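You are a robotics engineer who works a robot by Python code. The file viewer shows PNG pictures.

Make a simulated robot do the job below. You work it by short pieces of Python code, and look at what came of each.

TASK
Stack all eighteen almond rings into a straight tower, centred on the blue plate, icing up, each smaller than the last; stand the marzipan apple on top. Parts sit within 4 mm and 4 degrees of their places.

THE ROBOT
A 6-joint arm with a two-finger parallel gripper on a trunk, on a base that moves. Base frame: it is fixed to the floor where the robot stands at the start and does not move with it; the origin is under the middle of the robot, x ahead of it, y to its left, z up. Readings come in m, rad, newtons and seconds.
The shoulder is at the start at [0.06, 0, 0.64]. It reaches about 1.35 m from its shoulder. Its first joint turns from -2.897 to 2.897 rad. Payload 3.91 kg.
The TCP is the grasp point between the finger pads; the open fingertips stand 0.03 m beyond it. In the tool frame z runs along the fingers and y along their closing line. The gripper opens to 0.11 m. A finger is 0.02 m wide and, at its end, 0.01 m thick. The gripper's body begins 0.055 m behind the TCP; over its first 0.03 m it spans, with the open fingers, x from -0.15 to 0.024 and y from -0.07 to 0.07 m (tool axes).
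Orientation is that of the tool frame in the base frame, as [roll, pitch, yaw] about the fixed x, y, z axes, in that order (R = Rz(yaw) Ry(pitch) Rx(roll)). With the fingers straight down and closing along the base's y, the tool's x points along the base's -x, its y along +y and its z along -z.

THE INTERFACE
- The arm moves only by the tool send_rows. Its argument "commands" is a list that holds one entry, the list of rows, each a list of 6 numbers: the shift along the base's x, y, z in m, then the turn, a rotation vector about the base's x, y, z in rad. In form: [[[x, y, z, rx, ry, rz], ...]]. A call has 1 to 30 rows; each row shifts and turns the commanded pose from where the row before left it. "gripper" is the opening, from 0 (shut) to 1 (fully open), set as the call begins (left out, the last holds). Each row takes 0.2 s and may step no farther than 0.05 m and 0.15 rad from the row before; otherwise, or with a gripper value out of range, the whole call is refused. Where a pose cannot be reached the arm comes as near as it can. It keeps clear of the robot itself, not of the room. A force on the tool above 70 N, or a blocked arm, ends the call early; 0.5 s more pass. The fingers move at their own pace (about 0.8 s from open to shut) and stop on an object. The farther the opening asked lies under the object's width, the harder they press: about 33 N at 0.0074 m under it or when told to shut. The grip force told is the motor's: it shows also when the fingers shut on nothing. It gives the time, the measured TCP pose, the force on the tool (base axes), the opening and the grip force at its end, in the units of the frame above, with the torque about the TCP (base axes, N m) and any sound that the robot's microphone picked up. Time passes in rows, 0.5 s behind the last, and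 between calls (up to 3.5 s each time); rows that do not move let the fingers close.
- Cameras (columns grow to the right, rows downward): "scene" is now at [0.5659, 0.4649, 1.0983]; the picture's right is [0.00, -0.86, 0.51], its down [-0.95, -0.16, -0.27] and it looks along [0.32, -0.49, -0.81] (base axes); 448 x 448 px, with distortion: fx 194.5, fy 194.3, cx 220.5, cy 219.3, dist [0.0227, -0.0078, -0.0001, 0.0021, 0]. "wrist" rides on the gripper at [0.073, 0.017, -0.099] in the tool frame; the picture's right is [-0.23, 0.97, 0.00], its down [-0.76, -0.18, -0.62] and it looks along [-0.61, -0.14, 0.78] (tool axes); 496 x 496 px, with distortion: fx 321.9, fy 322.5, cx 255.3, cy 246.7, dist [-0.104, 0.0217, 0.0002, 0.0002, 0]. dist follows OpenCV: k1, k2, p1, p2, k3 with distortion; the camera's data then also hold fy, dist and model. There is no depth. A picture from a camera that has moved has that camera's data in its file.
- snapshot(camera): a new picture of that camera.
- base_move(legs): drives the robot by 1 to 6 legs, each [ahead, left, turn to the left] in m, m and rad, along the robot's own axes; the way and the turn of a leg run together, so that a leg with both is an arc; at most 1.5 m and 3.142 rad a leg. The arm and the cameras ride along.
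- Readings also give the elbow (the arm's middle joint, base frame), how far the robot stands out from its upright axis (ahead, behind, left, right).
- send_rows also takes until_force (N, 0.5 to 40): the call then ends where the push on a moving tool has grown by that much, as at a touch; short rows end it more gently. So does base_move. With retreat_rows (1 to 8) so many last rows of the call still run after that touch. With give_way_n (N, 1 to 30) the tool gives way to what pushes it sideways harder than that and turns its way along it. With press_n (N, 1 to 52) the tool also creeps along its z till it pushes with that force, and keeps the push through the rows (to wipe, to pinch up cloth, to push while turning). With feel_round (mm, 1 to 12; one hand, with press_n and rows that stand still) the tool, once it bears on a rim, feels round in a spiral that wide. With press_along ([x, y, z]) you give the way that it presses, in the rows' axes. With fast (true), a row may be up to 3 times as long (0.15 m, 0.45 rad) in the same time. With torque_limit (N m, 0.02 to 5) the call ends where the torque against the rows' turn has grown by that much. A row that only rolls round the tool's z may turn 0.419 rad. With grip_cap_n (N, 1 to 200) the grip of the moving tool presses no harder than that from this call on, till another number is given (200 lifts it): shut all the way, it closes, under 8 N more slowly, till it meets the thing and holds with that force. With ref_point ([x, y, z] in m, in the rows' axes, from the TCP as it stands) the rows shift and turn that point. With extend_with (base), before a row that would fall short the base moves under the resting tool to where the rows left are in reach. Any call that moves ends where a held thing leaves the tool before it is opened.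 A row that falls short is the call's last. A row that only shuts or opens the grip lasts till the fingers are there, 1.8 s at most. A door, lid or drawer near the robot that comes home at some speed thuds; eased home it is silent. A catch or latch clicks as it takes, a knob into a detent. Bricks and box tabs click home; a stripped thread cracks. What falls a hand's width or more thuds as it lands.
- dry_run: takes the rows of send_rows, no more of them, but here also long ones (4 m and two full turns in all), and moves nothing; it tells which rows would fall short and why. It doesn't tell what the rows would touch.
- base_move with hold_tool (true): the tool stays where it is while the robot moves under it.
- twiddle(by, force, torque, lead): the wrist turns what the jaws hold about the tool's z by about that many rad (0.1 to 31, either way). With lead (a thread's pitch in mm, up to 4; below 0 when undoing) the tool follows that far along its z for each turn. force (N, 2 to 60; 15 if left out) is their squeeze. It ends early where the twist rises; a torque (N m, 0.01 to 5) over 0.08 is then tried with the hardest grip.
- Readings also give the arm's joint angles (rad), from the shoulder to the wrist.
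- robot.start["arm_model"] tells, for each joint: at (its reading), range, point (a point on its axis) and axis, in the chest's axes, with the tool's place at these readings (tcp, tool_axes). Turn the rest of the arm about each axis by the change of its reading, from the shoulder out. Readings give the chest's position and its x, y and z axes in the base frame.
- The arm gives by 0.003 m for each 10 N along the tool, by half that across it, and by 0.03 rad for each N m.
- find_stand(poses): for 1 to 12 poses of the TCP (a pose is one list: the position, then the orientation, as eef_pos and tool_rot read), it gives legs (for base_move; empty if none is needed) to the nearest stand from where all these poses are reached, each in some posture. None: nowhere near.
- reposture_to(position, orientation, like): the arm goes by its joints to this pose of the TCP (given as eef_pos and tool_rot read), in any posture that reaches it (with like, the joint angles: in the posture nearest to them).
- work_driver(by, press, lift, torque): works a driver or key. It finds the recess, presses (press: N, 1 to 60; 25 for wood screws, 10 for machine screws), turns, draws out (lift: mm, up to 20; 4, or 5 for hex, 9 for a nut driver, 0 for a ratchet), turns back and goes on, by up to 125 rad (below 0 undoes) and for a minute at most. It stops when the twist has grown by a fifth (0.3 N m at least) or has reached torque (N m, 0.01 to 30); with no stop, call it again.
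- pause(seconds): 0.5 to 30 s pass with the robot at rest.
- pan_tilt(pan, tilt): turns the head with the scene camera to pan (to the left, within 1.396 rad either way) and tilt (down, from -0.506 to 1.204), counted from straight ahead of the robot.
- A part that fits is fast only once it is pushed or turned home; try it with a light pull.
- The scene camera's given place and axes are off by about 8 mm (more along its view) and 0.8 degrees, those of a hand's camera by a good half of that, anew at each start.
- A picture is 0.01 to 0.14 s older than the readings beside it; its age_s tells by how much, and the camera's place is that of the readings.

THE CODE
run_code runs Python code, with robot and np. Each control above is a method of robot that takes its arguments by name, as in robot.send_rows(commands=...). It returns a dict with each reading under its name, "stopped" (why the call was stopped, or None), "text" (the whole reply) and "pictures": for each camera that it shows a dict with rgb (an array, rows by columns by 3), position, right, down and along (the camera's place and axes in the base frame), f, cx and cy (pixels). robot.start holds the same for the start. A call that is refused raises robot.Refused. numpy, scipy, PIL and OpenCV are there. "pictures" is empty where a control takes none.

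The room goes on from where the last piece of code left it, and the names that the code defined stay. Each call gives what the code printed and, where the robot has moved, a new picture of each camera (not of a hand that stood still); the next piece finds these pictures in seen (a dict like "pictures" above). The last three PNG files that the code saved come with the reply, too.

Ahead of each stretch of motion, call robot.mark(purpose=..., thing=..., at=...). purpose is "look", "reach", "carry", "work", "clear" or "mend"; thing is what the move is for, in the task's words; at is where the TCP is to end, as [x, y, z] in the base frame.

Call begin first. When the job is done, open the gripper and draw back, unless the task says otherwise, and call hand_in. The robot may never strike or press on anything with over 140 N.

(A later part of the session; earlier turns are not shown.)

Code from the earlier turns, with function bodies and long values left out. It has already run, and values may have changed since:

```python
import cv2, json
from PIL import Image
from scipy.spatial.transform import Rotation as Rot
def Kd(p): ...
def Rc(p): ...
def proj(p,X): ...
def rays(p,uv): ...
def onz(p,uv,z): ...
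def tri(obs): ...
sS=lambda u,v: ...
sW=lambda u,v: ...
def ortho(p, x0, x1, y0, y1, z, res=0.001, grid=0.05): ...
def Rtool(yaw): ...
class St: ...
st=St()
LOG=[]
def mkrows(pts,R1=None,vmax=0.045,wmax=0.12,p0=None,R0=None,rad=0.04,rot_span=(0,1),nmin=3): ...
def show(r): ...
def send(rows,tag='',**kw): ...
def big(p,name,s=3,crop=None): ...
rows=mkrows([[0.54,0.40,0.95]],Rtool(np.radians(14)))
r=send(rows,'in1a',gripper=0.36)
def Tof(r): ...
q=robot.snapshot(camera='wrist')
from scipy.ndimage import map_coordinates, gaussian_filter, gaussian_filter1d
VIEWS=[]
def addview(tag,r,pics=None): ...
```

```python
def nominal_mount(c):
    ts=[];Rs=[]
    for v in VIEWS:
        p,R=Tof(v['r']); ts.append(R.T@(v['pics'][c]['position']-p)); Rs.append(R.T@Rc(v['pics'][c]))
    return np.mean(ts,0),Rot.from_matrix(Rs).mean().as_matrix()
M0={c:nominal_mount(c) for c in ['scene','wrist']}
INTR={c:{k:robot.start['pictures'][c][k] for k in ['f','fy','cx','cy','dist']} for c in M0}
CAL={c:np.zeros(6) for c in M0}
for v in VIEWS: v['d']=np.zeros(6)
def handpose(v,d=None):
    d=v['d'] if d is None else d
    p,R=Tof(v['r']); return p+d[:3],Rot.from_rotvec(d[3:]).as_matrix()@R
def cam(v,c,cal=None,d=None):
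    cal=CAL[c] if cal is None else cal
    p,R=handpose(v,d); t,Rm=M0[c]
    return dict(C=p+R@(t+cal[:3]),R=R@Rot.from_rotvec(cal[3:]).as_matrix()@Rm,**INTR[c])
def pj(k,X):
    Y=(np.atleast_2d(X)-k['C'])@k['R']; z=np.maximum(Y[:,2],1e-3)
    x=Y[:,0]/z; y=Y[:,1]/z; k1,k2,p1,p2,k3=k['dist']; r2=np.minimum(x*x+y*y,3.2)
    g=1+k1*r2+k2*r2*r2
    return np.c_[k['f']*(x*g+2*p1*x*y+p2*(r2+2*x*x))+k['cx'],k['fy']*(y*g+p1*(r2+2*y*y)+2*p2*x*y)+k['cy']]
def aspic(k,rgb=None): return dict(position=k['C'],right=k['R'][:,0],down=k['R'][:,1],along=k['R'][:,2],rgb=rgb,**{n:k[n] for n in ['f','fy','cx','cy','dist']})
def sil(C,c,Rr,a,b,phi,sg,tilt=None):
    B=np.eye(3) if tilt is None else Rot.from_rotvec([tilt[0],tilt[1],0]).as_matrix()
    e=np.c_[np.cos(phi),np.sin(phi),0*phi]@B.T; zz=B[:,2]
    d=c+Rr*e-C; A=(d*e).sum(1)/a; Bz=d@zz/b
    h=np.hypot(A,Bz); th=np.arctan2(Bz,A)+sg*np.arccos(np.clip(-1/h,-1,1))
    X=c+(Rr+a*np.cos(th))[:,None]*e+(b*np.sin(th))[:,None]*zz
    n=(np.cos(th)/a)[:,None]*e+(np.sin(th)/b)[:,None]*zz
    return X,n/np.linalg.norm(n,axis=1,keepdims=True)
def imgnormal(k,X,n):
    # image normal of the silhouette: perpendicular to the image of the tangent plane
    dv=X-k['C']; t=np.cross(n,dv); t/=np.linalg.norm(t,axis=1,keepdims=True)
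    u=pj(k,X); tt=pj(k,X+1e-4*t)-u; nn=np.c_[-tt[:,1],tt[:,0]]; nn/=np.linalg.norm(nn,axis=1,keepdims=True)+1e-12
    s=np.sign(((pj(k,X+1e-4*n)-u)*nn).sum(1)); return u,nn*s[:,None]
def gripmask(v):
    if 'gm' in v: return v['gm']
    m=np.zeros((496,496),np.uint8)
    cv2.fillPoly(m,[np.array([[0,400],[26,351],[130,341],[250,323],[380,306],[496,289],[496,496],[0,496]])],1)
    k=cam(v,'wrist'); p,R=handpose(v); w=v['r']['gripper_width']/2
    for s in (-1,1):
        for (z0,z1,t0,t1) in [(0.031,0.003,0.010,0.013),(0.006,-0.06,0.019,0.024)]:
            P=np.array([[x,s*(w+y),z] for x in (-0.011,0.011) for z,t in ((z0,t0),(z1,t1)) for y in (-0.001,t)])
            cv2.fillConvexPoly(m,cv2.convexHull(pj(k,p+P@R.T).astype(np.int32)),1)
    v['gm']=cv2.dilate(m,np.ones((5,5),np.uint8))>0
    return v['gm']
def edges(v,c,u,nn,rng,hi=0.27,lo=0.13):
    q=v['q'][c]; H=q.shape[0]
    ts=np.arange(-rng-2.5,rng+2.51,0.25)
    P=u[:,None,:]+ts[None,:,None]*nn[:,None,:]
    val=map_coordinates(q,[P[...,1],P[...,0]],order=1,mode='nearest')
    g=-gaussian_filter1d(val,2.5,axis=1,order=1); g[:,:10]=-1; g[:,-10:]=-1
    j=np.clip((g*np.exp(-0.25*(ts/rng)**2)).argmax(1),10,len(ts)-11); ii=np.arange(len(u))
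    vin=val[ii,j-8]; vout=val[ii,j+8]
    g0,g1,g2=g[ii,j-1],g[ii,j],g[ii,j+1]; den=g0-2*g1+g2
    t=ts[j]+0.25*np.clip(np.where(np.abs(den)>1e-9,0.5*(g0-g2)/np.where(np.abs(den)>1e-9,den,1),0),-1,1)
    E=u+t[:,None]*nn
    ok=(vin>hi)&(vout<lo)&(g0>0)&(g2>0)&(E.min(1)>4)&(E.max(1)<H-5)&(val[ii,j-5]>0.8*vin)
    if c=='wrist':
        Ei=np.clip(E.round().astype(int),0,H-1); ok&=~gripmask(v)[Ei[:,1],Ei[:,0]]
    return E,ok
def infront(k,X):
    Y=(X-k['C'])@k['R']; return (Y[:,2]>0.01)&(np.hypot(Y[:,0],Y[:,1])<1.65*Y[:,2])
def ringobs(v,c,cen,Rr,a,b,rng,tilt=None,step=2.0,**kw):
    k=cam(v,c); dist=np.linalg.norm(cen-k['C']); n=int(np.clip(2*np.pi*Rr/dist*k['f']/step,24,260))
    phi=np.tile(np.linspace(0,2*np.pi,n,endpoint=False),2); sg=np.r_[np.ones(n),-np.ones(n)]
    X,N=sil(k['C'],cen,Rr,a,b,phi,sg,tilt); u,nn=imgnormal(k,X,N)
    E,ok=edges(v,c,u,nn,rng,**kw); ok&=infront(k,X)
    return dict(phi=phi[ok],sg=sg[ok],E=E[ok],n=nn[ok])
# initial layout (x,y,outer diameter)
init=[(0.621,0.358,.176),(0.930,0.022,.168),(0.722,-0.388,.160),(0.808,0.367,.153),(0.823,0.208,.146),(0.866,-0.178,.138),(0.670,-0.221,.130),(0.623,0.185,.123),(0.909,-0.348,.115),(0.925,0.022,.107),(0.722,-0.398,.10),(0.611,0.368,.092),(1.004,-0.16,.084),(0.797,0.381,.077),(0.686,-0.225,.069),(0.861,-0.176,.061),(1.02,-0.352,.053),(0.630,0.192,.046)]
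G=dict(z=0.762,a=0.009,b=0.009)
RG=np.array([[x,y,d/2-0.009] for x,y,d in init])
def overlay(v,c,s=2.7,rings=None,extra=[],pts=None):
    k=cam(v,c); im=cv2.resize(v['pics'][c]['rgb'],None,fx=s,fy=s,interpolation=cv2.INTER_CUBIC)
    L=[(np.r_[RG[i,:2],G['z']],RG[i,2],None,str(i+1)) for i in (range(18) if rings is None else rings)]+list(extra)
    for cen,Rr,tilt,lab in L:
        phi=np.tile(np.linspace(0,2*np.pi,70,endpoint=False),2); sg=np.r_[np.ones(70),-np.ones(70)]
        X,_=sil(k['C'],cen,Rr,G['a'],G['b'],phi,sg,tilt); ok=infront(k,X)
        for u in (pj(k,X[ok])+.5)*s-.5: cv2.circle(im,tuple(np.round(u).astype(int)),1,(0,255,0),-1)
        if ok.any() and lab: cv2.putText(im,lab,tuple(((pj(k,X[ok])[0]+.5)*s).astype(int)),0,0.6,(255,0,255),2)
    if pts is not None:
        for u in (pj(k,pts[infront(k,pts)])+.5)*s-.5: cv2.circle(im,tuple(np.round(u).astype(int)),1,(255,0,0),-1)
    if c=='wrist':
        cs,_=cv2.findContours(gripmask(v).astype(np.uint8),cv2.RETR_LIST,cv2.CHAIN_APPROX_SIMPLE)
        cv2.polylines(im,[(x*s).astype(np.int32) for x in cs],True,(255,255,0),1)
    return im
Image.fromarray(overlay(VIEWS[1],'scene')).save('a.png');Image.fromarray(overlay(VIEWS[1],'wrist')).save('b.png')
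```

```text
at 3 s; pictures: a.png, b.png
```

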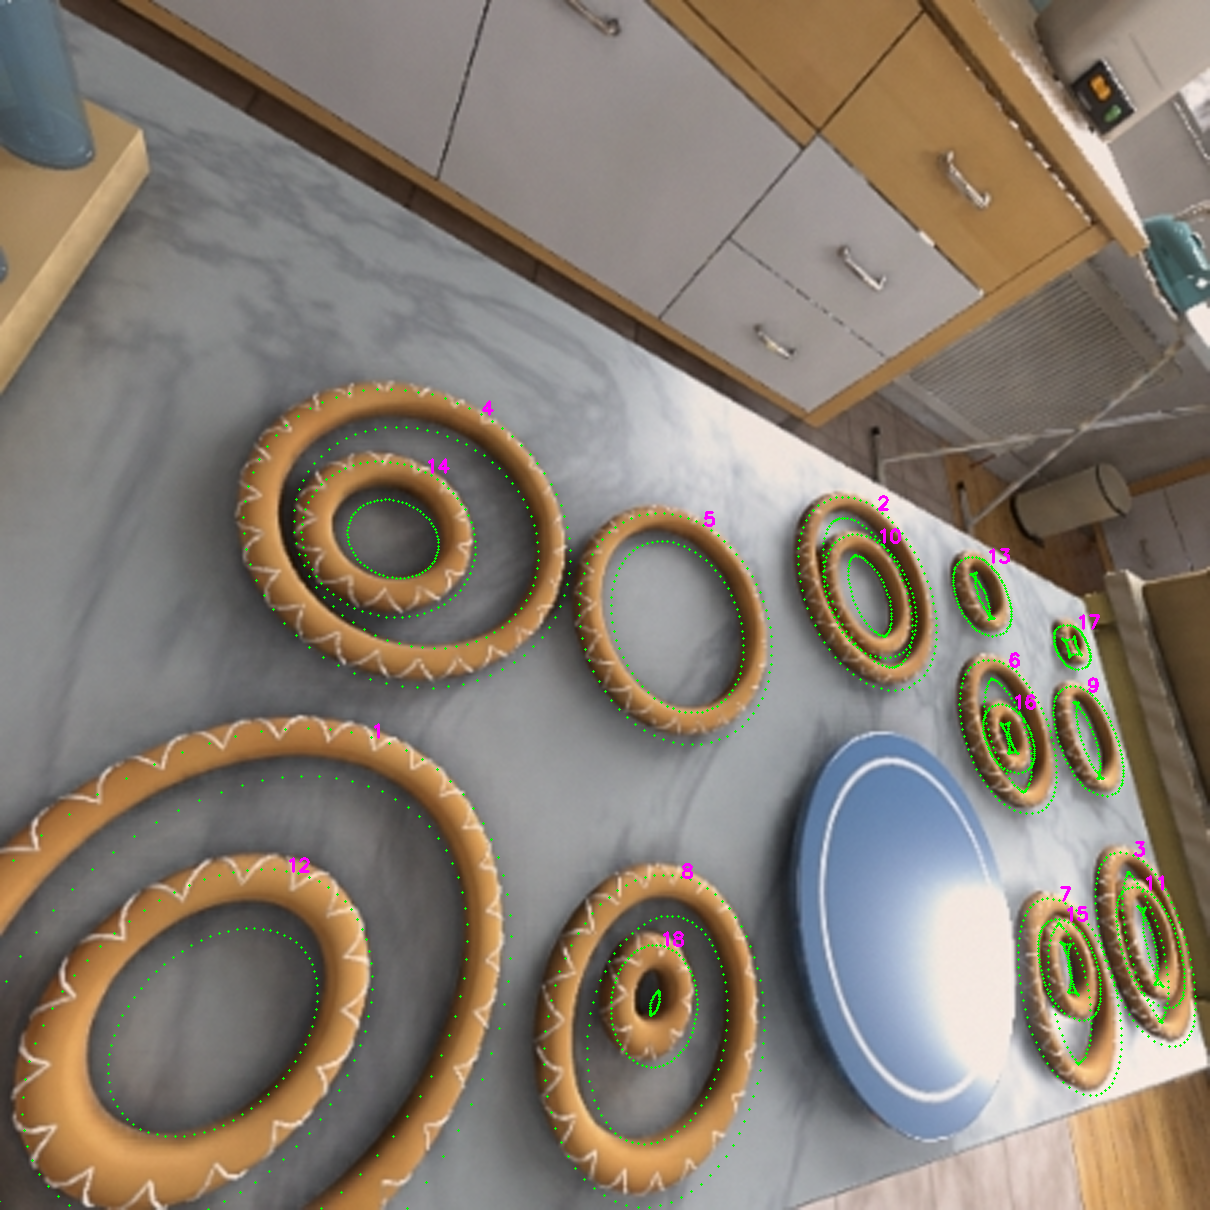

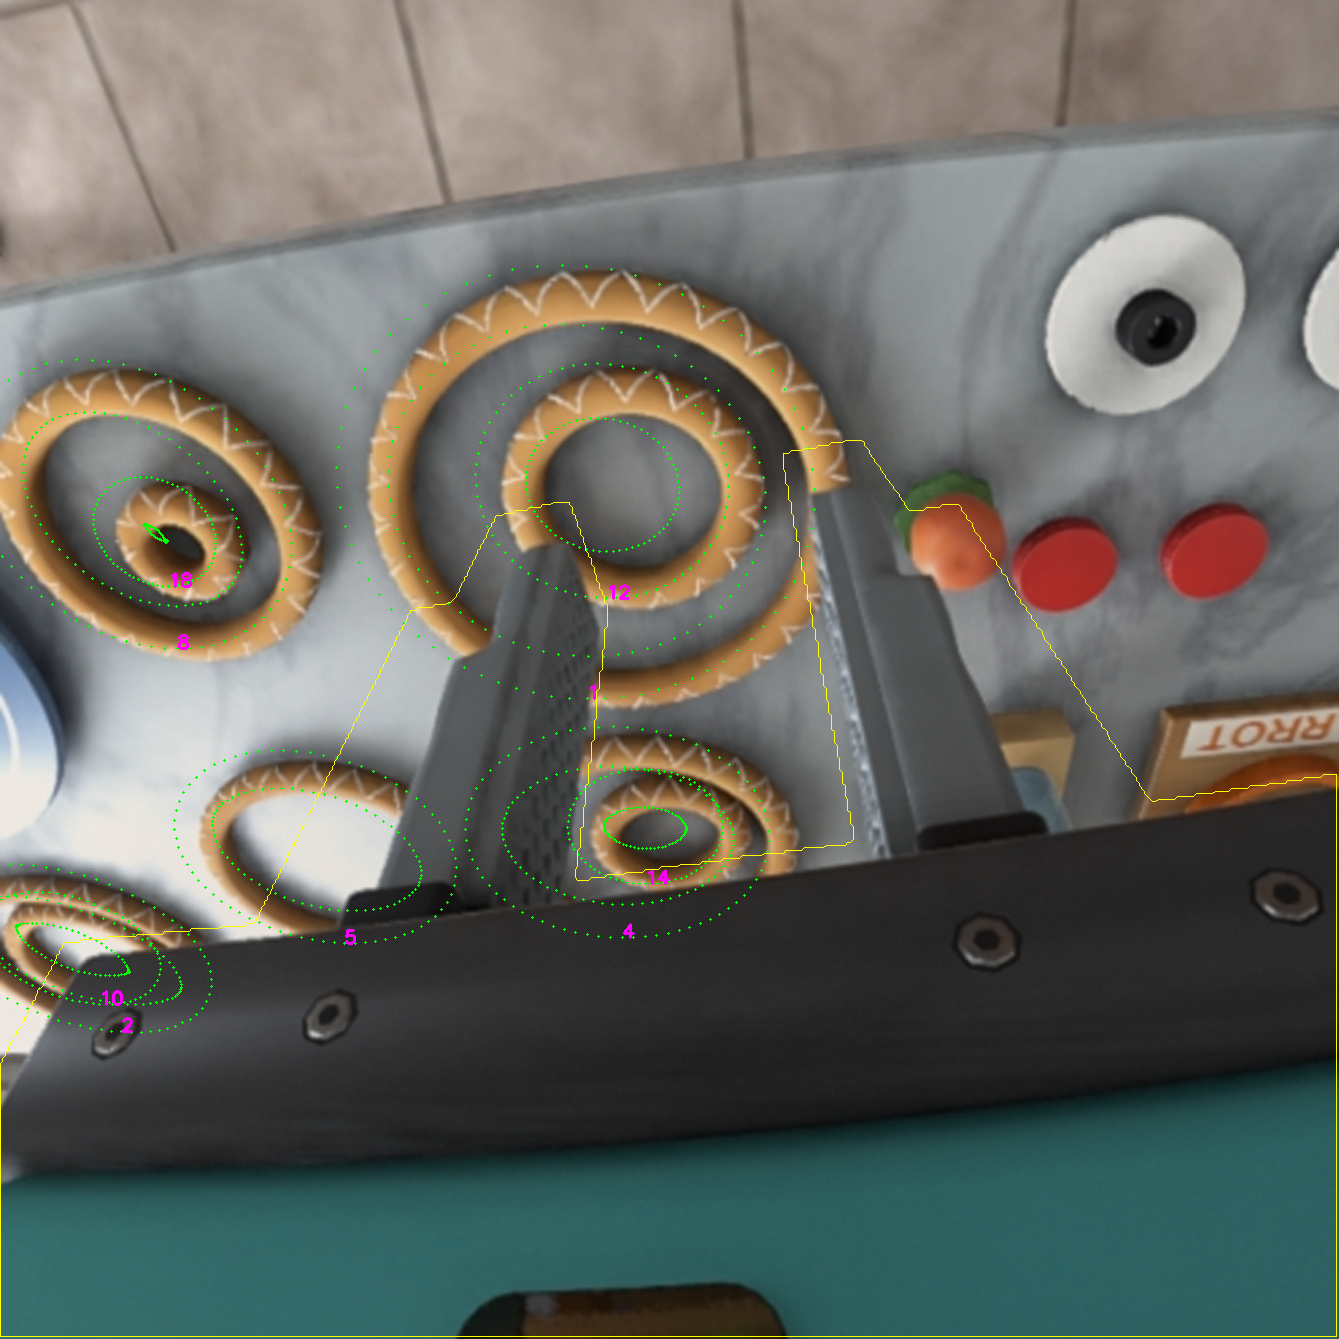

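```python
from scipy.sparse import lil_matrix
G.update(a=0.0075,b=0.0075); RG[:,2]+=0.0005
for v in VIEWS: v['table']=list(range(18))
EXTRA=[]  # extra residual hooks
def BA(views,rng,nit=1,verbose=True,fixcal=False,fixglob=False):
    global RG
    obs=[]
    for vi,v in enumerate(views):
        for c in v['pics']:
            for i in v['table']:
                cen=np.r_[RG[i,:2],G['z']]
                k=cam(v,c); dist=np.linalg.norm(cen-k['C'])
                o=ringobs(v,c,cen,RG[i,2],G['a'],G['b'],max(1.5,min(rng,0.014/dist*k['f'])))
                if len(o['E'])>5: obs.append((vi,c,i,o))
    x0=np.r_[CAL['scene'],CAL['wrist'],G['z'],G['a'],G['b'],RG.ravel(),np.concatenate([v['d'] for v in views])]
    o_r=15;o_v=15+54; RG0=RG.copy()
    def blk(x,ob):
        vi,c,i,o=ob
        k=cam(views[vi],c,x[0:6] if c=='scene' else x[6:12],x[o_v+6*vi:o_v+6*vi+6]); g=x[o_r+3*i:o_r+3*i+3]
        X,_=sil(k['C'],np.r_[g[:2],x[12]],g[2],x[13],x[14],o['phi'],o['sg'])
        return ((pj(k,X)-o['E'])*o['n']).sum(1)
    sig=np.r_[[.006]*3,[.012]*3,[.004]*3,[.008]*3,.05,.003,.003,[.02,.02,.005]*18,([.0005]*3+[.002]*3)*len(views)]
    mu=np.r_[np.zeros(12),x0[12:o_v],np.zeros(6*len(views))]
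    if fixcal: sig[:12]=1e-6; mu[:12]=x0[:12]
    if fixglob: sig[12:15]=1e-6
    x=x0.copy()
    for it in range(3):
        H=np.diag(1/sig**2); g=(x-mu)/sig**2; rs=[]
        for ob in obs:
            vi,c,i,o=ob; idx=np.r_[np.arange(6)+(0 if c=='scene' else 6),12,13,14,o_r+3*i+np.arange(3),o_v+6*vi+np.arange(6)]
            r0=blk(x,ob); J=np.zeros((len(r0),len(idx)))
            for j,ix in enumerate(idx):
                xx=x.copy(); xx[ix]+=1e-6; J[:,j]=(blk(xx,ob)-r0)/1e-6
            s=max(0.5,rng/4); w=1/(1+(r0/s)**2)/1.0**2
            H[np.ix_(idx,idx)]+=J.T@(J*w[:,None]); g[idx]+=J.T@(w*r0); rs.append(r0)
        for hook in EXTRA:
            r0=hook(x[6:12]); J=np.array([(hook(x[6:12]+1e-6*np.eye(6)[j])-r0)/1e-6 for j in range(6)]).T
            H[6:12,6:12]+=J.T@J; g[6:12]+=J.T@r0
        x=x-np.linalg.solve(H,g)
    CAL['scene']=x[:6].copy();CAL['wrist']=x[6:12].copy();G.update(z=x[12],a=x[13],b=x[14]);RG=x[o_r:o_v].reshape(18,3).copy()
    for vi,v in enumerate(views): v['d']=x[o_v+6*vi:o_v+6*vi+6].copy(); v.pop('gm',None)
    sd=np.sqrt(np.diag(np.linalg.inv(H))); rs=np.concatenate(rs)
    if verbose: print('rng',rng,'n',len(rs),'mad px',np.round(np.median(np.abs(rs)),3),{k:round(float(u),4) for k,u in G.items()})
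    return sd
for rng in [12,10,8,5,3,2,2]: sd=BA(VIEWS,rng)
print(CAL,sd[:15]); print([v['d'] for v in VIEWS])
print(np.c_[np.arange(1,19),RG[:,:2],2000*(RG[:,2]+G['a']),1000*sd[15:69].reshape(18,3)])
Image.fromarray(overlay(VIEWS[1],'scene')).save('a.png');Image.fromarray(overlay(VIEWS[1],'wrist')).save('b.png');Image.fromarray(overlay(VIEWS[0],'scene')).save('c.png')
```

```text
rng 12 n 3842 mad px 0.385 {'z': 0.7632, 'a': 0.0077, 'b': 0.0072}
rng 10 n 4036 mad px 0.343 {'z': 0.7634, 'a': 0.0077, 'b': 0.0069}
rng 8 n 4072 mad px 0.339 {'z': 0.7635, 'a': 0.0077, 'b': 0.0068}
rng 5 n 4075 mad px 0.31 {'z': 0.7638, 'a': 0.0078, 'b': 0.0066}
rng 3 n 4076 mad px 0.293 {'z': 0.764, 'a': 0.0078, 'b': 0.0064}
rng 2 n 4078 mad px 0.276 {'z': 0.7639, 'a': 0.0079, 'b': 0.0064}
rng 2 n 4072 mad px 0.273 {'z': 0.7639, 'a': 0.0079, 'b': 0.0063}
{'scene': array([ 0.0023,  0.0081, -0.0046, -0.0033, -0.0047, -0.012 ]), 'wrist': array([ 0.001 , -0.0001,  0.002 ,  0.0029, -0.0019, -0.0032])} [0.0022 0.0023 0.0033 0.002  0.002  0.0041 0.0025 0.0025 0.0033 0.0019 0.002  0.0041 0.0036 0.0001 0.0001]
[array([ 0.0002,  0.0002,  0.0001, -0.0001,  0.0005,  0.0009]), array([-0.0002, -0.0002, -0.0001,  0.0002, -0.0009, -0.0003])]
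[[  1.       0.6218   0.37   176.2563   2.2978   2.3084   0.3378]
 [  2.       0.9353   0.0359 167.492    3.1162   3.2693   0.4427]
 [  3.       0.7321  -0.3746 158.3214   4.3737   5.0487   0.7478]
 [  4.       0.8088   0.3805 153.5921   2.2903   2.3072   0.3191]
 [  5.       0.8266   0.2214 146.1784   2.5339   2.6382   0.2992]
 [  6.       0.873   -0.1648 137.0696   3.6984   3.9288   0.5481]
 [  7.       0.6759  -0.2063 128.456    3.808    4.1263   0.7431]
 [  8.       0.6261   0.1972 123.5408   2.5918   2.6638   0.2364]
 [  9.       0.916   -0.3347 116.0972   4.4441   4.8456   0.9045]
 [ 10.       0.9256   0.0387 109.079    3.1262   3.2632   0.4494]
 [ 11.       0.7297  -0.3784 106.3921   4.9242   5.1785   1.4189]
 [ 12.       0.6115   0.3785  94.1406   2.2956   2.3022   0.1758]
 [ 13.       1.0129  -0.1464  84.0888   3.9187   4.1365   0.8086]
 [ 14.       0.7979   0.3936  78.0025   2.271    2.2811   0.1886]
 [ 15.       0.699   -0.2092  83.4875   3.8191   4.2843   0.8286]
 [ 16.       0.861   -0.176   59.7746  20.      20.       5.    ]
 [ 17.       1.0414  -0.3483  16.7198   4.8609   5.2185   1.1395]
 [ 18.       0.6326   0.204   48.1427   2.5802   2.6574   0.199 ]]
at 3 s; pictures: a.png, b.png, c.png
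```

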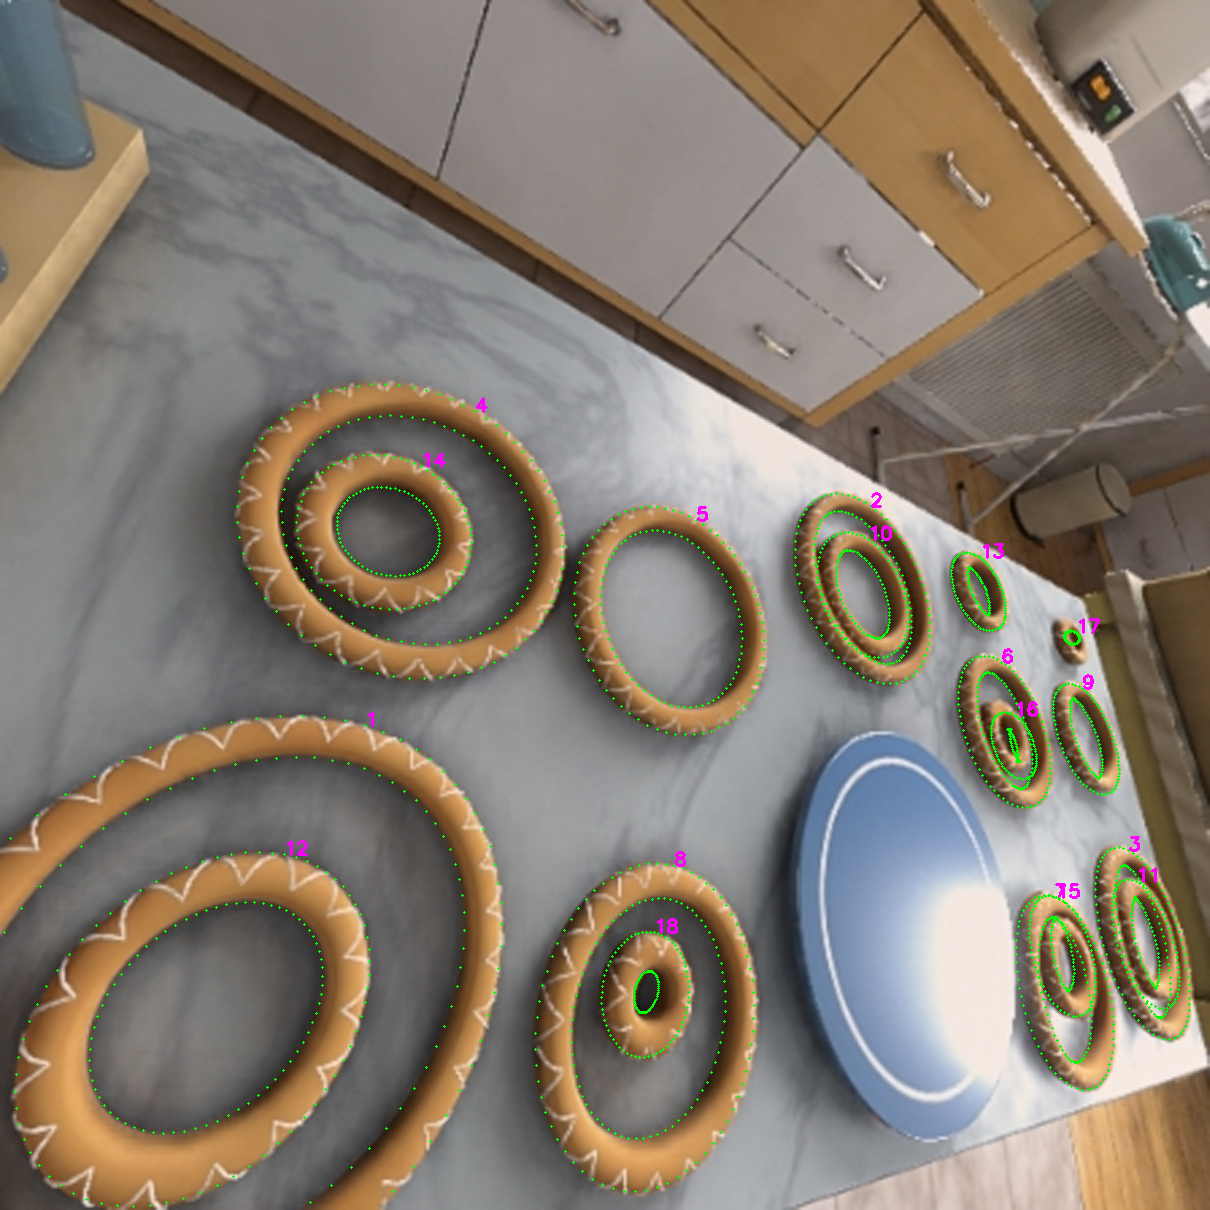

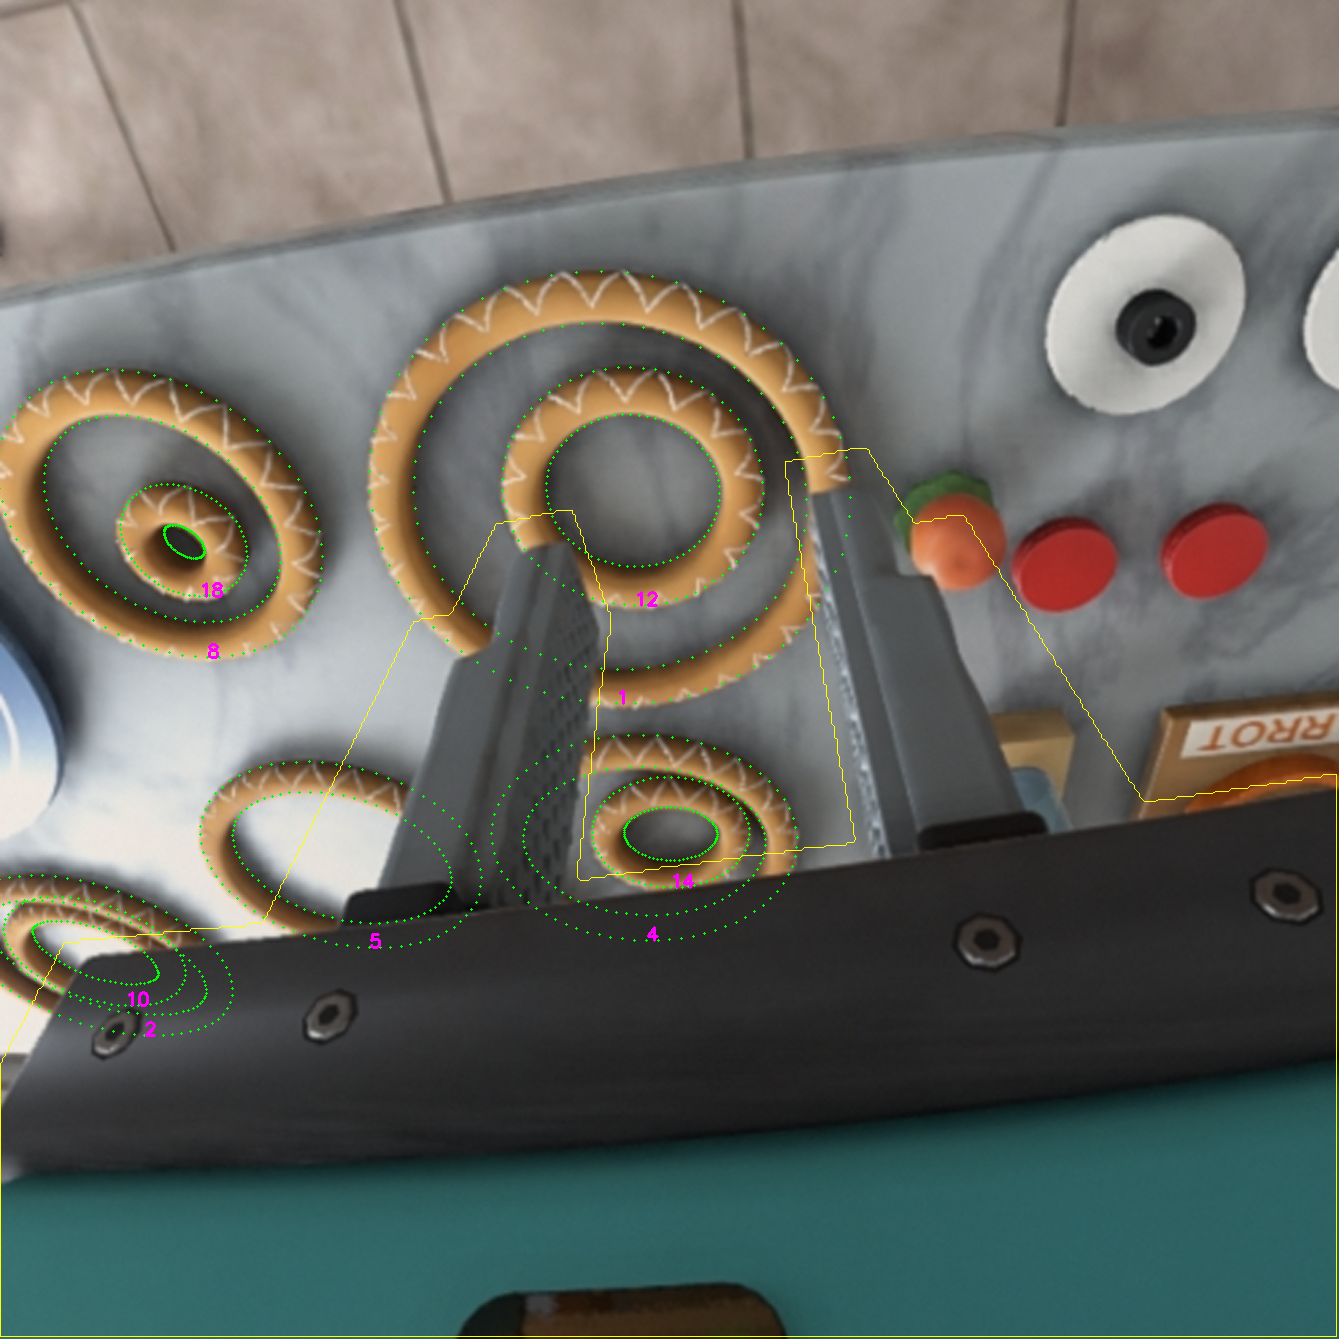

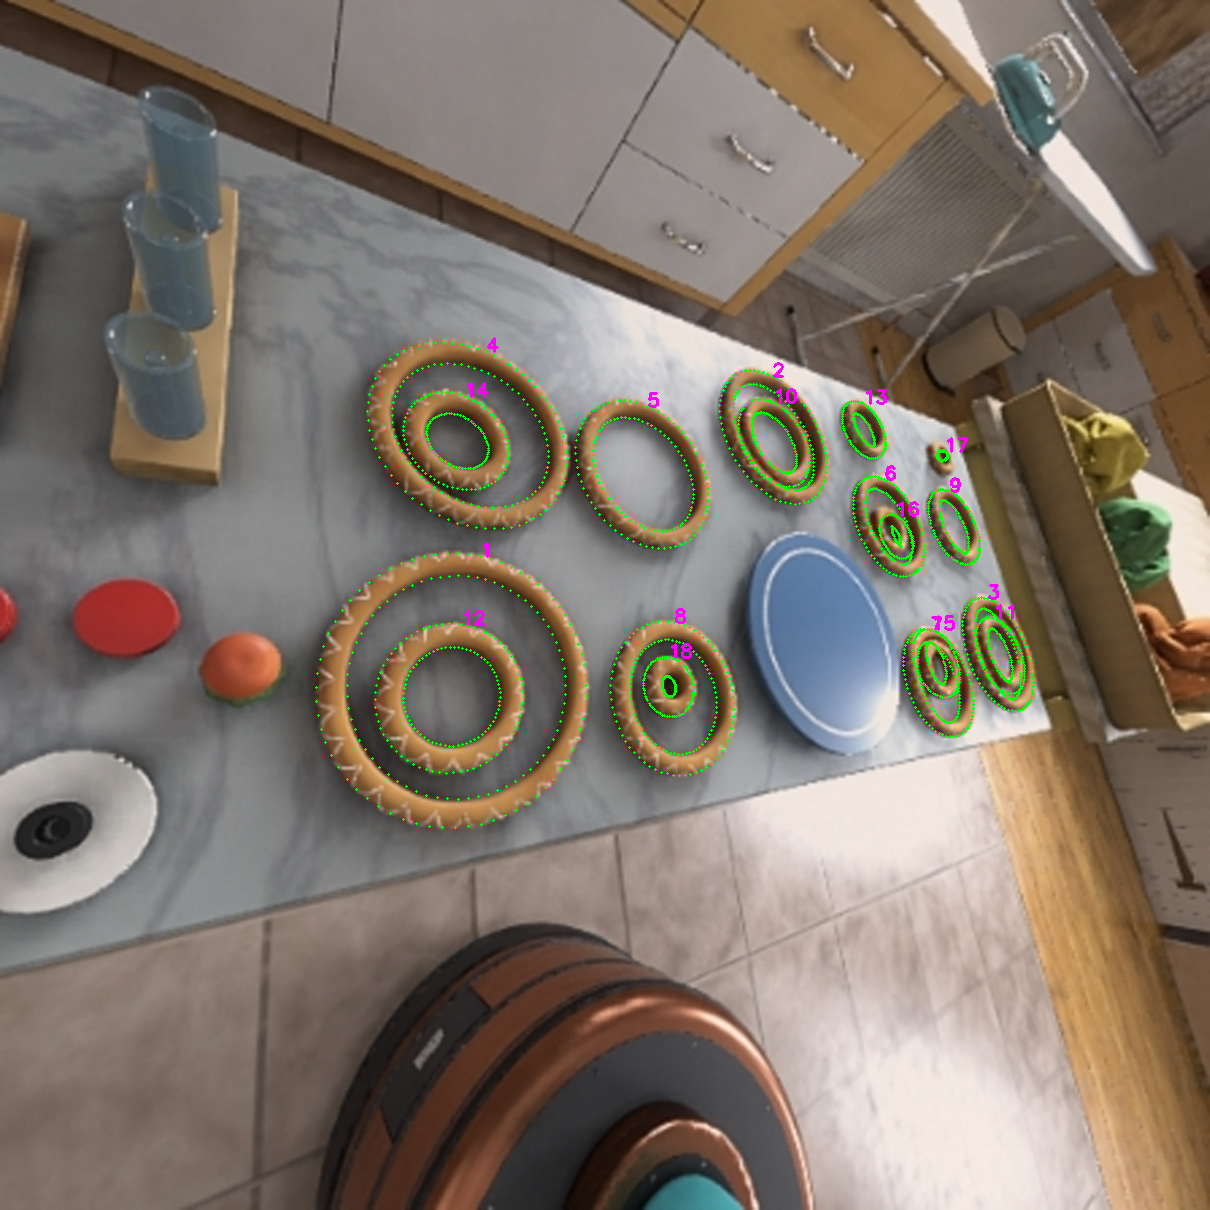

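```python
Dn=lambda i:0.176-0.00753*i
RG[10]=[0.729,-0.385,Dn(10)/2-G['a']];RG[14]=[0.691,-0.211,Dn(14)/2-G['a']];RG[15]=[0.868,-0.163,Dn(15)/2-G['a']];RG[16]=[1.029,-0.338,Dn(16)/2-G['a']]
def ydir(yaw): return np.array([-np.sin(yaw),np.cos(yaw),0])
yaw=np.radians(25)
g=np.r_[RG[0,:2],0]-RG[0,2]*ydir(yaw)
rows=mkrows([g+[-0.004,0.004,0.86],g+[0,0,0.825]],Rtool(yaw),rot_span=(0,0.85))
robot.mark(purpose='reach',thing='largest almond ring',at=(g+[0,0,0.789]).tolist())
r=send(rows,'in1b',gripper=0.33)
v=addview('in1b',r); v['table']=list(range(18))
for rng in [4,2,2]: sd=BA(VIEWS,rng)
print(CAL,sd[:15]); print([v['d'] for v in VIEWS])
print(np.c_[np.arange(1,19),RG[:,:2],2000*(RG[:,2]+G['a']),1000*sd[15:69].reshape(18,3)])
Image.fromarray(overlay(v,'scene')).save('a.png');Image.fromarray(overlay(v,'wrist')).save('b.png')
```

```text
{'time': 5.1, 'eef_pos': [0.6555, 0.2963, 0.8235], 'tool_rot': [-3.14, 0.001, -2.703], 'force': [0.8, 0.1, 0.5], 'wrist_torque': [-0.03, 0.01, -0.01], 'gripper_width': 0.0366, 'finger_force': 0.1, 'stopped': None}
  cmd-meas [0.2 1.  1.5] [ 0.001   0.0016 -0.0023]
Traceback (most recent call last):
  File "code9", line 11, in <module>
    for rng in [4,2,2]: sd=BA(VIEWS,rng)
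                           ~~^^^^^^^^^^^
  File "code8", line 13, in BA
    k=cam(v,c); dist=np.linalg.norm(cen-k['C'])
  File "code7", line 16, in cam
    p,R=handpose(v,d); t,Rm=M0[c]
        ~~~~~~~~^^^^^
  File "code7", line 12, in handpose
    d=v['d'] if d is None else d
      ~^^^^^
KeyError: 'd'
at 5 s; pictures: scene, wrist
```

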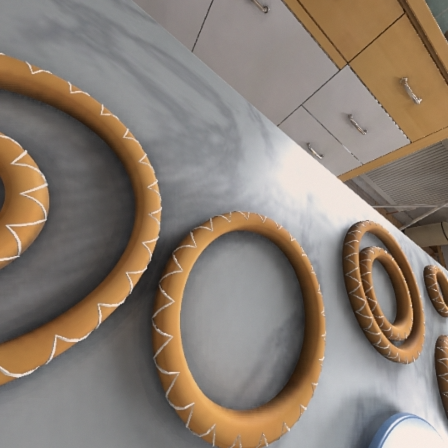

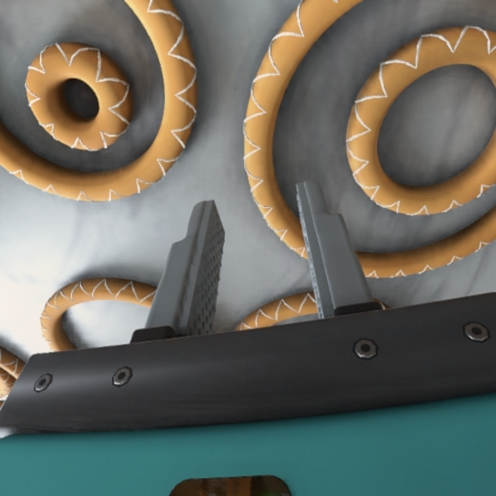

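```python
def addview(tag,r,table,pics=None):
    if pics is None:
        pics={c:robot.snapshot(camera=c)['pictures'][c] for c in ['scene','wrist']}
    v=dict(tag=tag,r=r,pics=pics,cmd=(st.p.copy(),st.R),q={},d=np.zeros(6),table=list(table))
    for c in pics:
        f=pics[c]['rgb'].astype(np.float32); v['q'][c]=(f[...,0]-f[...,2])/(f[...,0]+f[...,2]+12)
    VIEWS.append(v); return v
v['d']=np.zeros(6)
for rng in [8,4,2,2]: sd=BA(VIEWS,rng)
print(CAL,sd[:15]); print([v['d'] for v in VIEWS])
print(np.c_[np.arange(1,19),RG[:,:2],2000*(RG[:,2]+G['a']),1000*sd[15:69].reshape(18,3)])
v=VIEWS[-1]
Image.fromarray(overlay(v,'scene')).save('a.png');Image.fromarray(overlay(v,'wrist')).save('b.png')
big(v['pics']['wrist'],'f.png',5,(120,160,400,350))
```

```text
rng 8 n 5731 mad px 0.365 {'z': 0.7626, 'a': 0.0076, 'b': 0.0076}
rng 4 n 5787 mad px 0.352 {'z': 0.7625, 'a': 0.0076, 'b': 0.0075}
rng 2 n 5755 mad px 0.315 {'z': 0.7623, 'a': 0.0077, 'b': 0.0075}
rng 2 n 5745 mad px 0.301 {'z': 0.7623, 'a': 0.0077, 'b': 0.0075}
{'scene': array([ 0.0038,  0.0074, -0.0044, -0.0042, -0.0037, -0.0145]), 'wrist': array([ 0.0038, -0.0011,  0.0021,  0.0029, -0.0014, -0.0069])} [0.002  0.002  0.0033 0.0014 0.0014 0.0035 0.0022 0.0024 0.0033 0.0013 0.0015 0.0034 0.0034 0.     0.0001]
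[array([-0.    ,  0.    ,  0.0001,  0.0002,  0.0008,  0.0019]), array([ 0.0002,  0.0004, -0.0005,  0.0007, -0.0003,  0.0009]), array([-0.0001, -0.0004,  0.0004, -0.0004, -0.0011, -0.0018])]
[[  1.       0.6202   0.3697 176.5113   2.094    2.0446   0.2124]
 [  2.       0.9354   0.0364 166.9931   2.7528   2.5111   0.2919]
 [  3.       0.7341  -0.376  157.7208   4.0829   4.0618   0.6822]
 [  4.       0.8076   0.3807 153.8932   1.9594   1.8548   0.1975]
 [  5.       0.8263   0.2218 146.3184   2.2762   2.1114   0.1876]
 [  6.       0.874   -0.1648 136.0847   3.3857   3.0822   0.4709]
 [  7.       0.6757  -0.2061 126.4097   3.5821   3.38     0.6978]
 [  8.       0.6254   0.1965 123.8864   2.4506   2.2942   0.1547]
 [  9.       0.9174  -0.3342 113.0318   4.0492   3.8717   0.9455]
 [ 10.       0.9268   0.0381 108.7464   2.763    2.5201   0.3084]
 [ 11.       0.7338  -0.3763 113.1608   5.1999   4.298    1.5139]
 [ 12.       0.6099   0.3781  94.0214   2.0891   2.05     0.1095]
 [ 13.       1.0134  -0.1463  82.8647   3.4131   3.2341   0.7416]
 [ 14.       0.7969   0.394   77.6151   1.9461   1.8466   0.1446]
 [ 15.       0.6986  -0.2112  82.1081   3.7179   3.7434   1.1943]
 [ 16.       0.868   -0.163   62.7113  20.      20.       5.    ]
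 [ 17.       1.0325  -0.331   42.8309   4.2807   4.1241   1.2917]
 [ 18.       0.6317   0.2035  48.9727   2.4295   2.2775   0.0713]]
at 5 s; pictures: a.png, b.png, f.png
```

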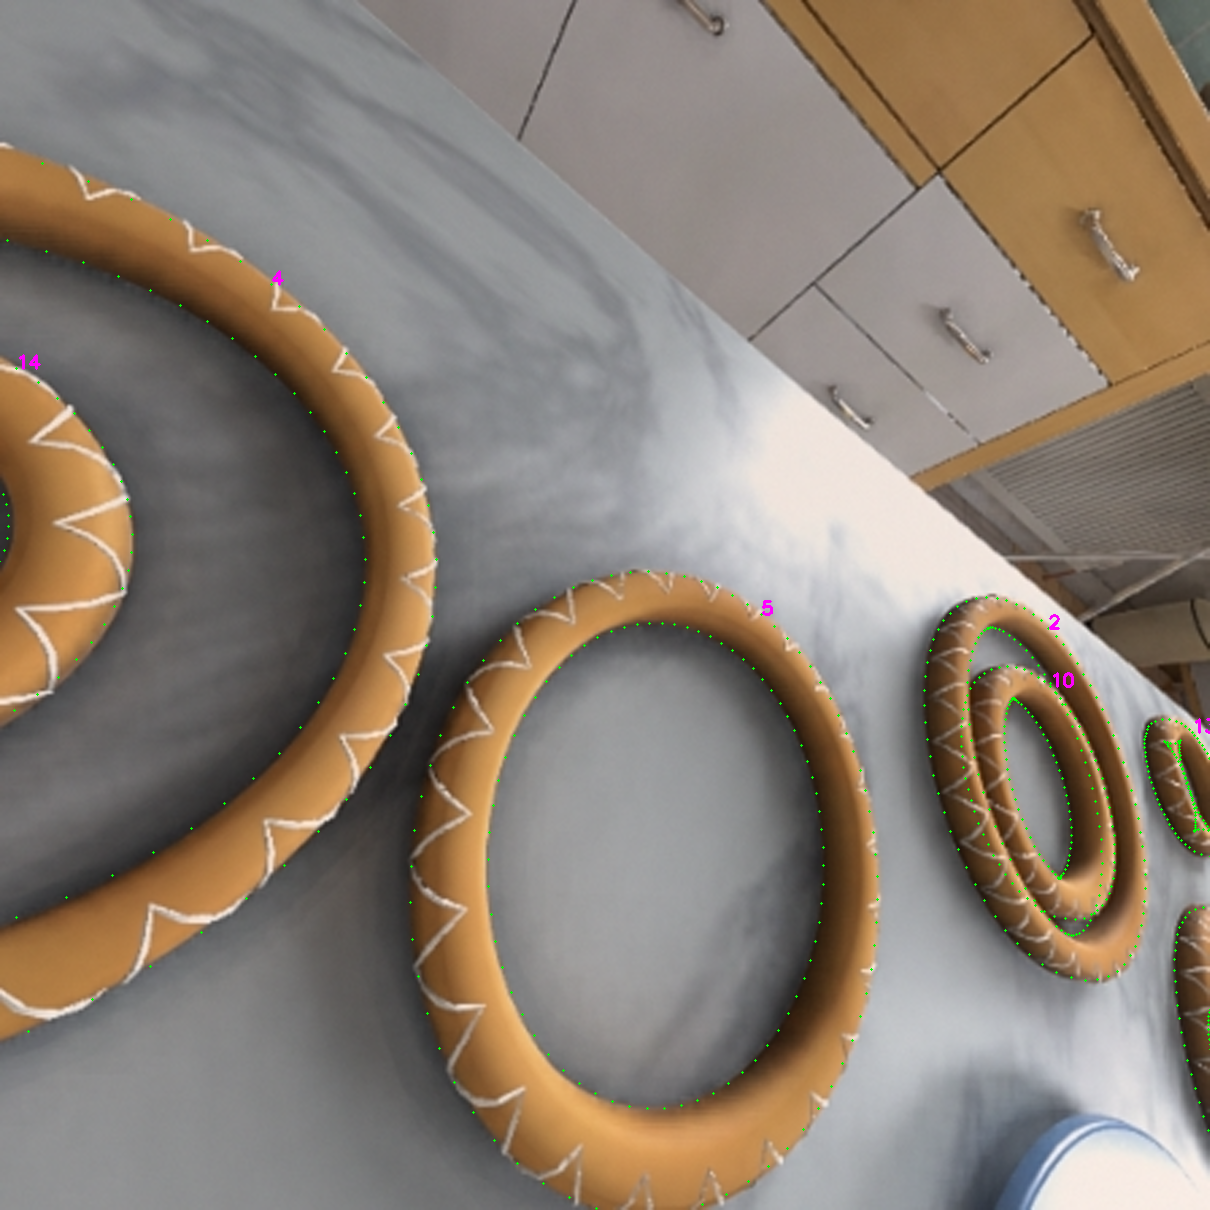

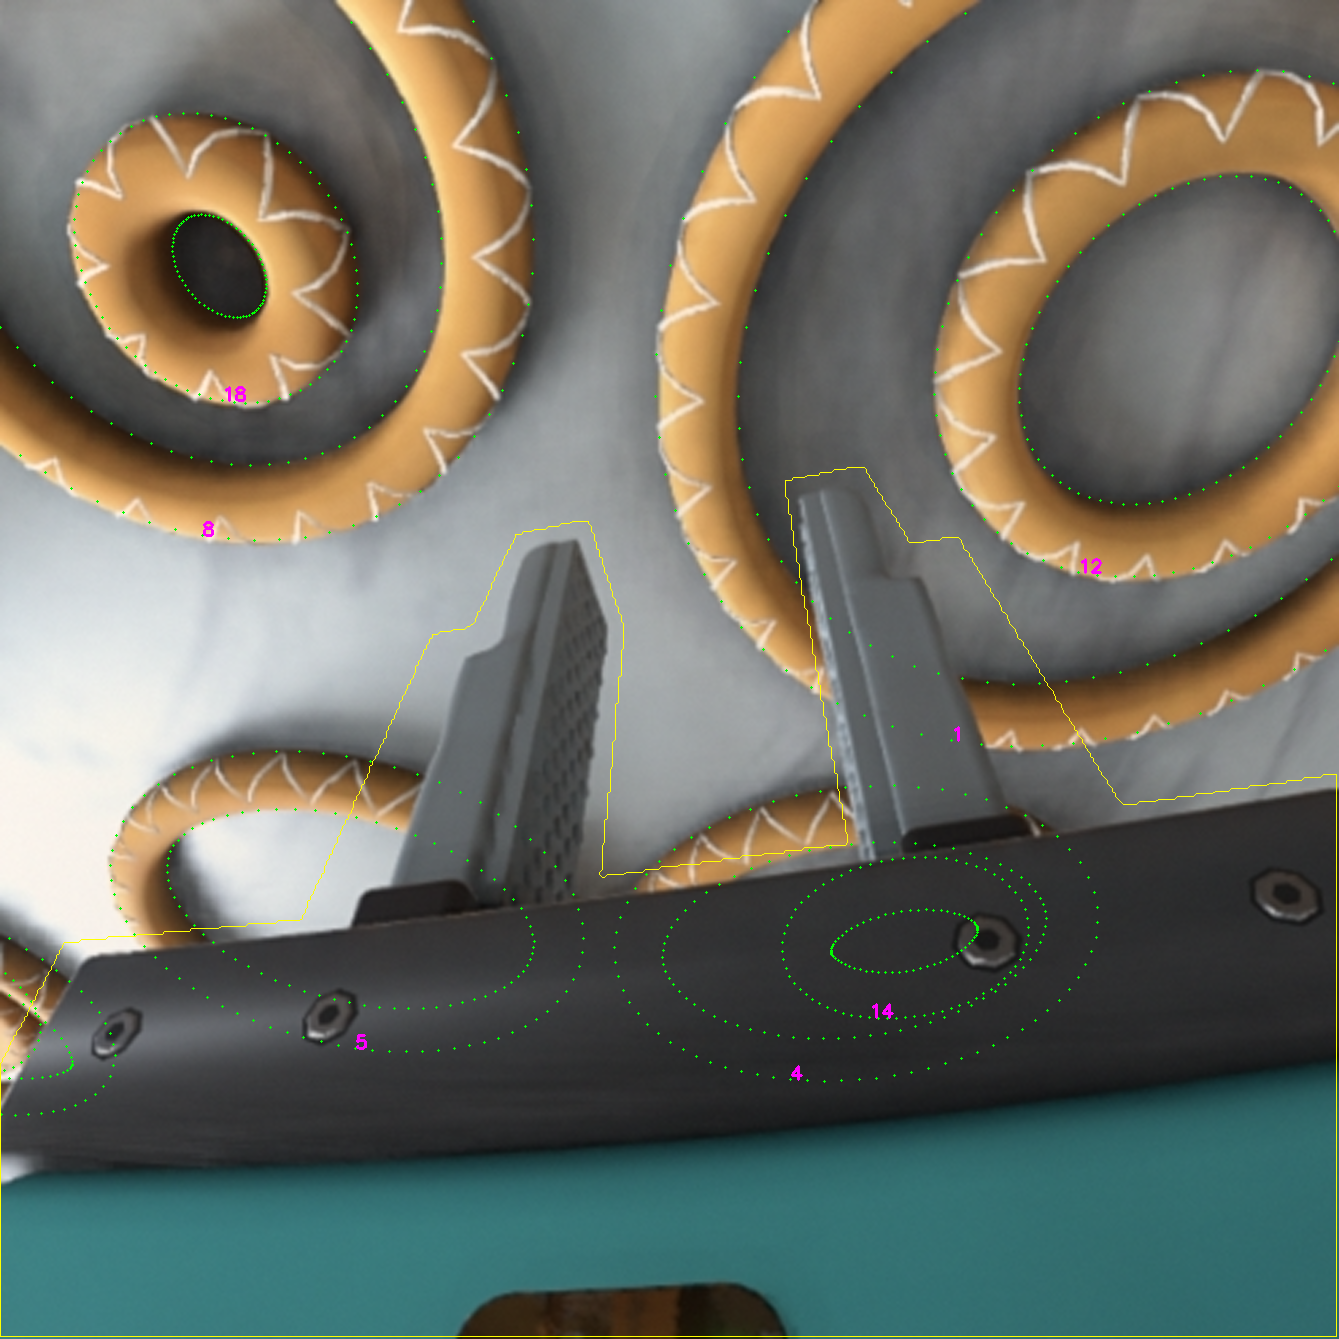

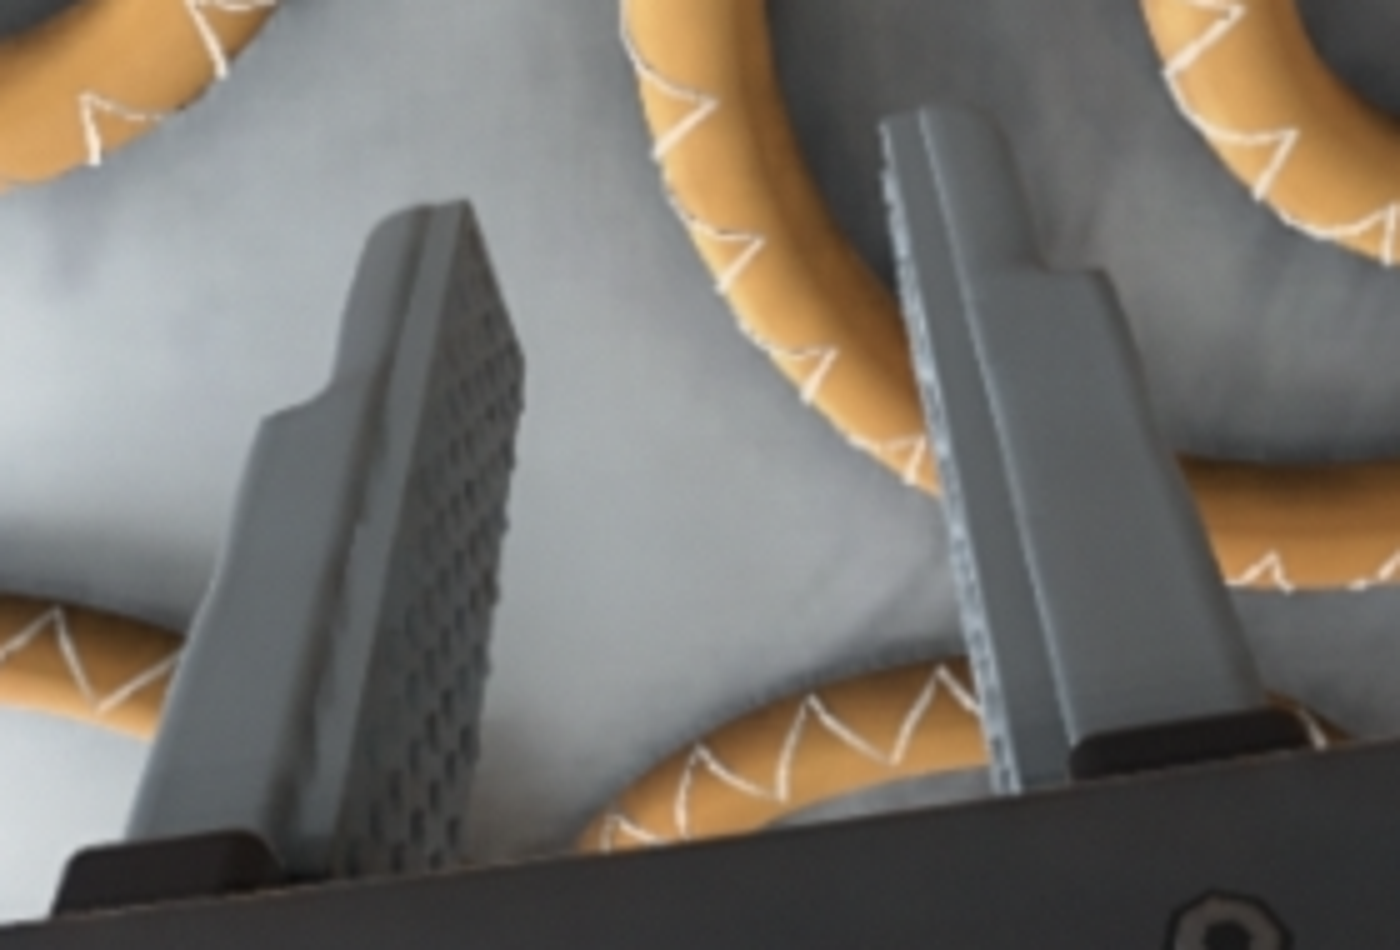

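```python
def toolcam(cal):
    t,Rm=M0['wrist']; return dict(C=t+cal[:3],R=Rot.from_rotvec(cal[3:]).as_matrix()@Rm,**INTR['wrist'])
FP=[([0.01,-0.0183,0.03],(213.0,199.4)),([-0.01,-0.0183,0.03],(224.4,231.2)),([0.01,0.0183,0.03],(295.8,184.4)),
    ([0.01,-0.055,0.03],(141.4,215.2)),([-0.01,-0.055,0.03],(155.8,244.0)),([0.01,0.055,0.03],(379.8,168.3))]
k=toolcam(CAL['wrist'])
for X,u in FP: print(X,pj(k,np.array(X))[0]-u, onz(aspic(k),u,0.03))
ims=[]
for vv,crops in [(VIEWS[0],[(125,200,175,260),(360,150,410,210)]),(VIEWS[2],[(190,185,240,245),(280,170,330,230)])]:
    for cr in crops:
        im=cv2.resize(vv['pics']['wrist']['rgb'][cr[1]:cr[3],cr[0]:cr[2]],None,fx=7,fy=7,interpolation=cv2.INTER_CUBIC)
        for X,u in FP:
            cv2.circle(im,(int((u[0]-cr[0]+.5)*7),int((u[1]-cr[1]+.5)*7)),2,(255,0,0),-1)
        ims.append(im)
Image.fromarray(np.hstack(ims)).save('f.png')
```

```text
[0.01, -0.0183, 0.03] [ 1.9877 -0.4147] [[ 0.01   -0.0192  0.03  ]]
[-0.01, -0.0183, 0.03] [2.7128 2.8874] [[-0.0081 -0.0191  0.03  ]]
[0.01, 0.0183, 0.03] [ 0.2568 -1.5736] [[0.0093 0.0181 0.03  ]]
[0.01, -0.055, 0.03] [-1.003  -0.6621] [[ 0.0095 -0.0547  0.03  ]]
[-0.01, -0.055, 0.03] [1.5136 3.0734] [[-0.008 -0.055  0.03 ]]
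[0.01, 0.055, 0.03] [ 1.5341 -1.6417] [[0.0094 0.0543 0.03  ]]
at 5 s; pictures: f.png
```

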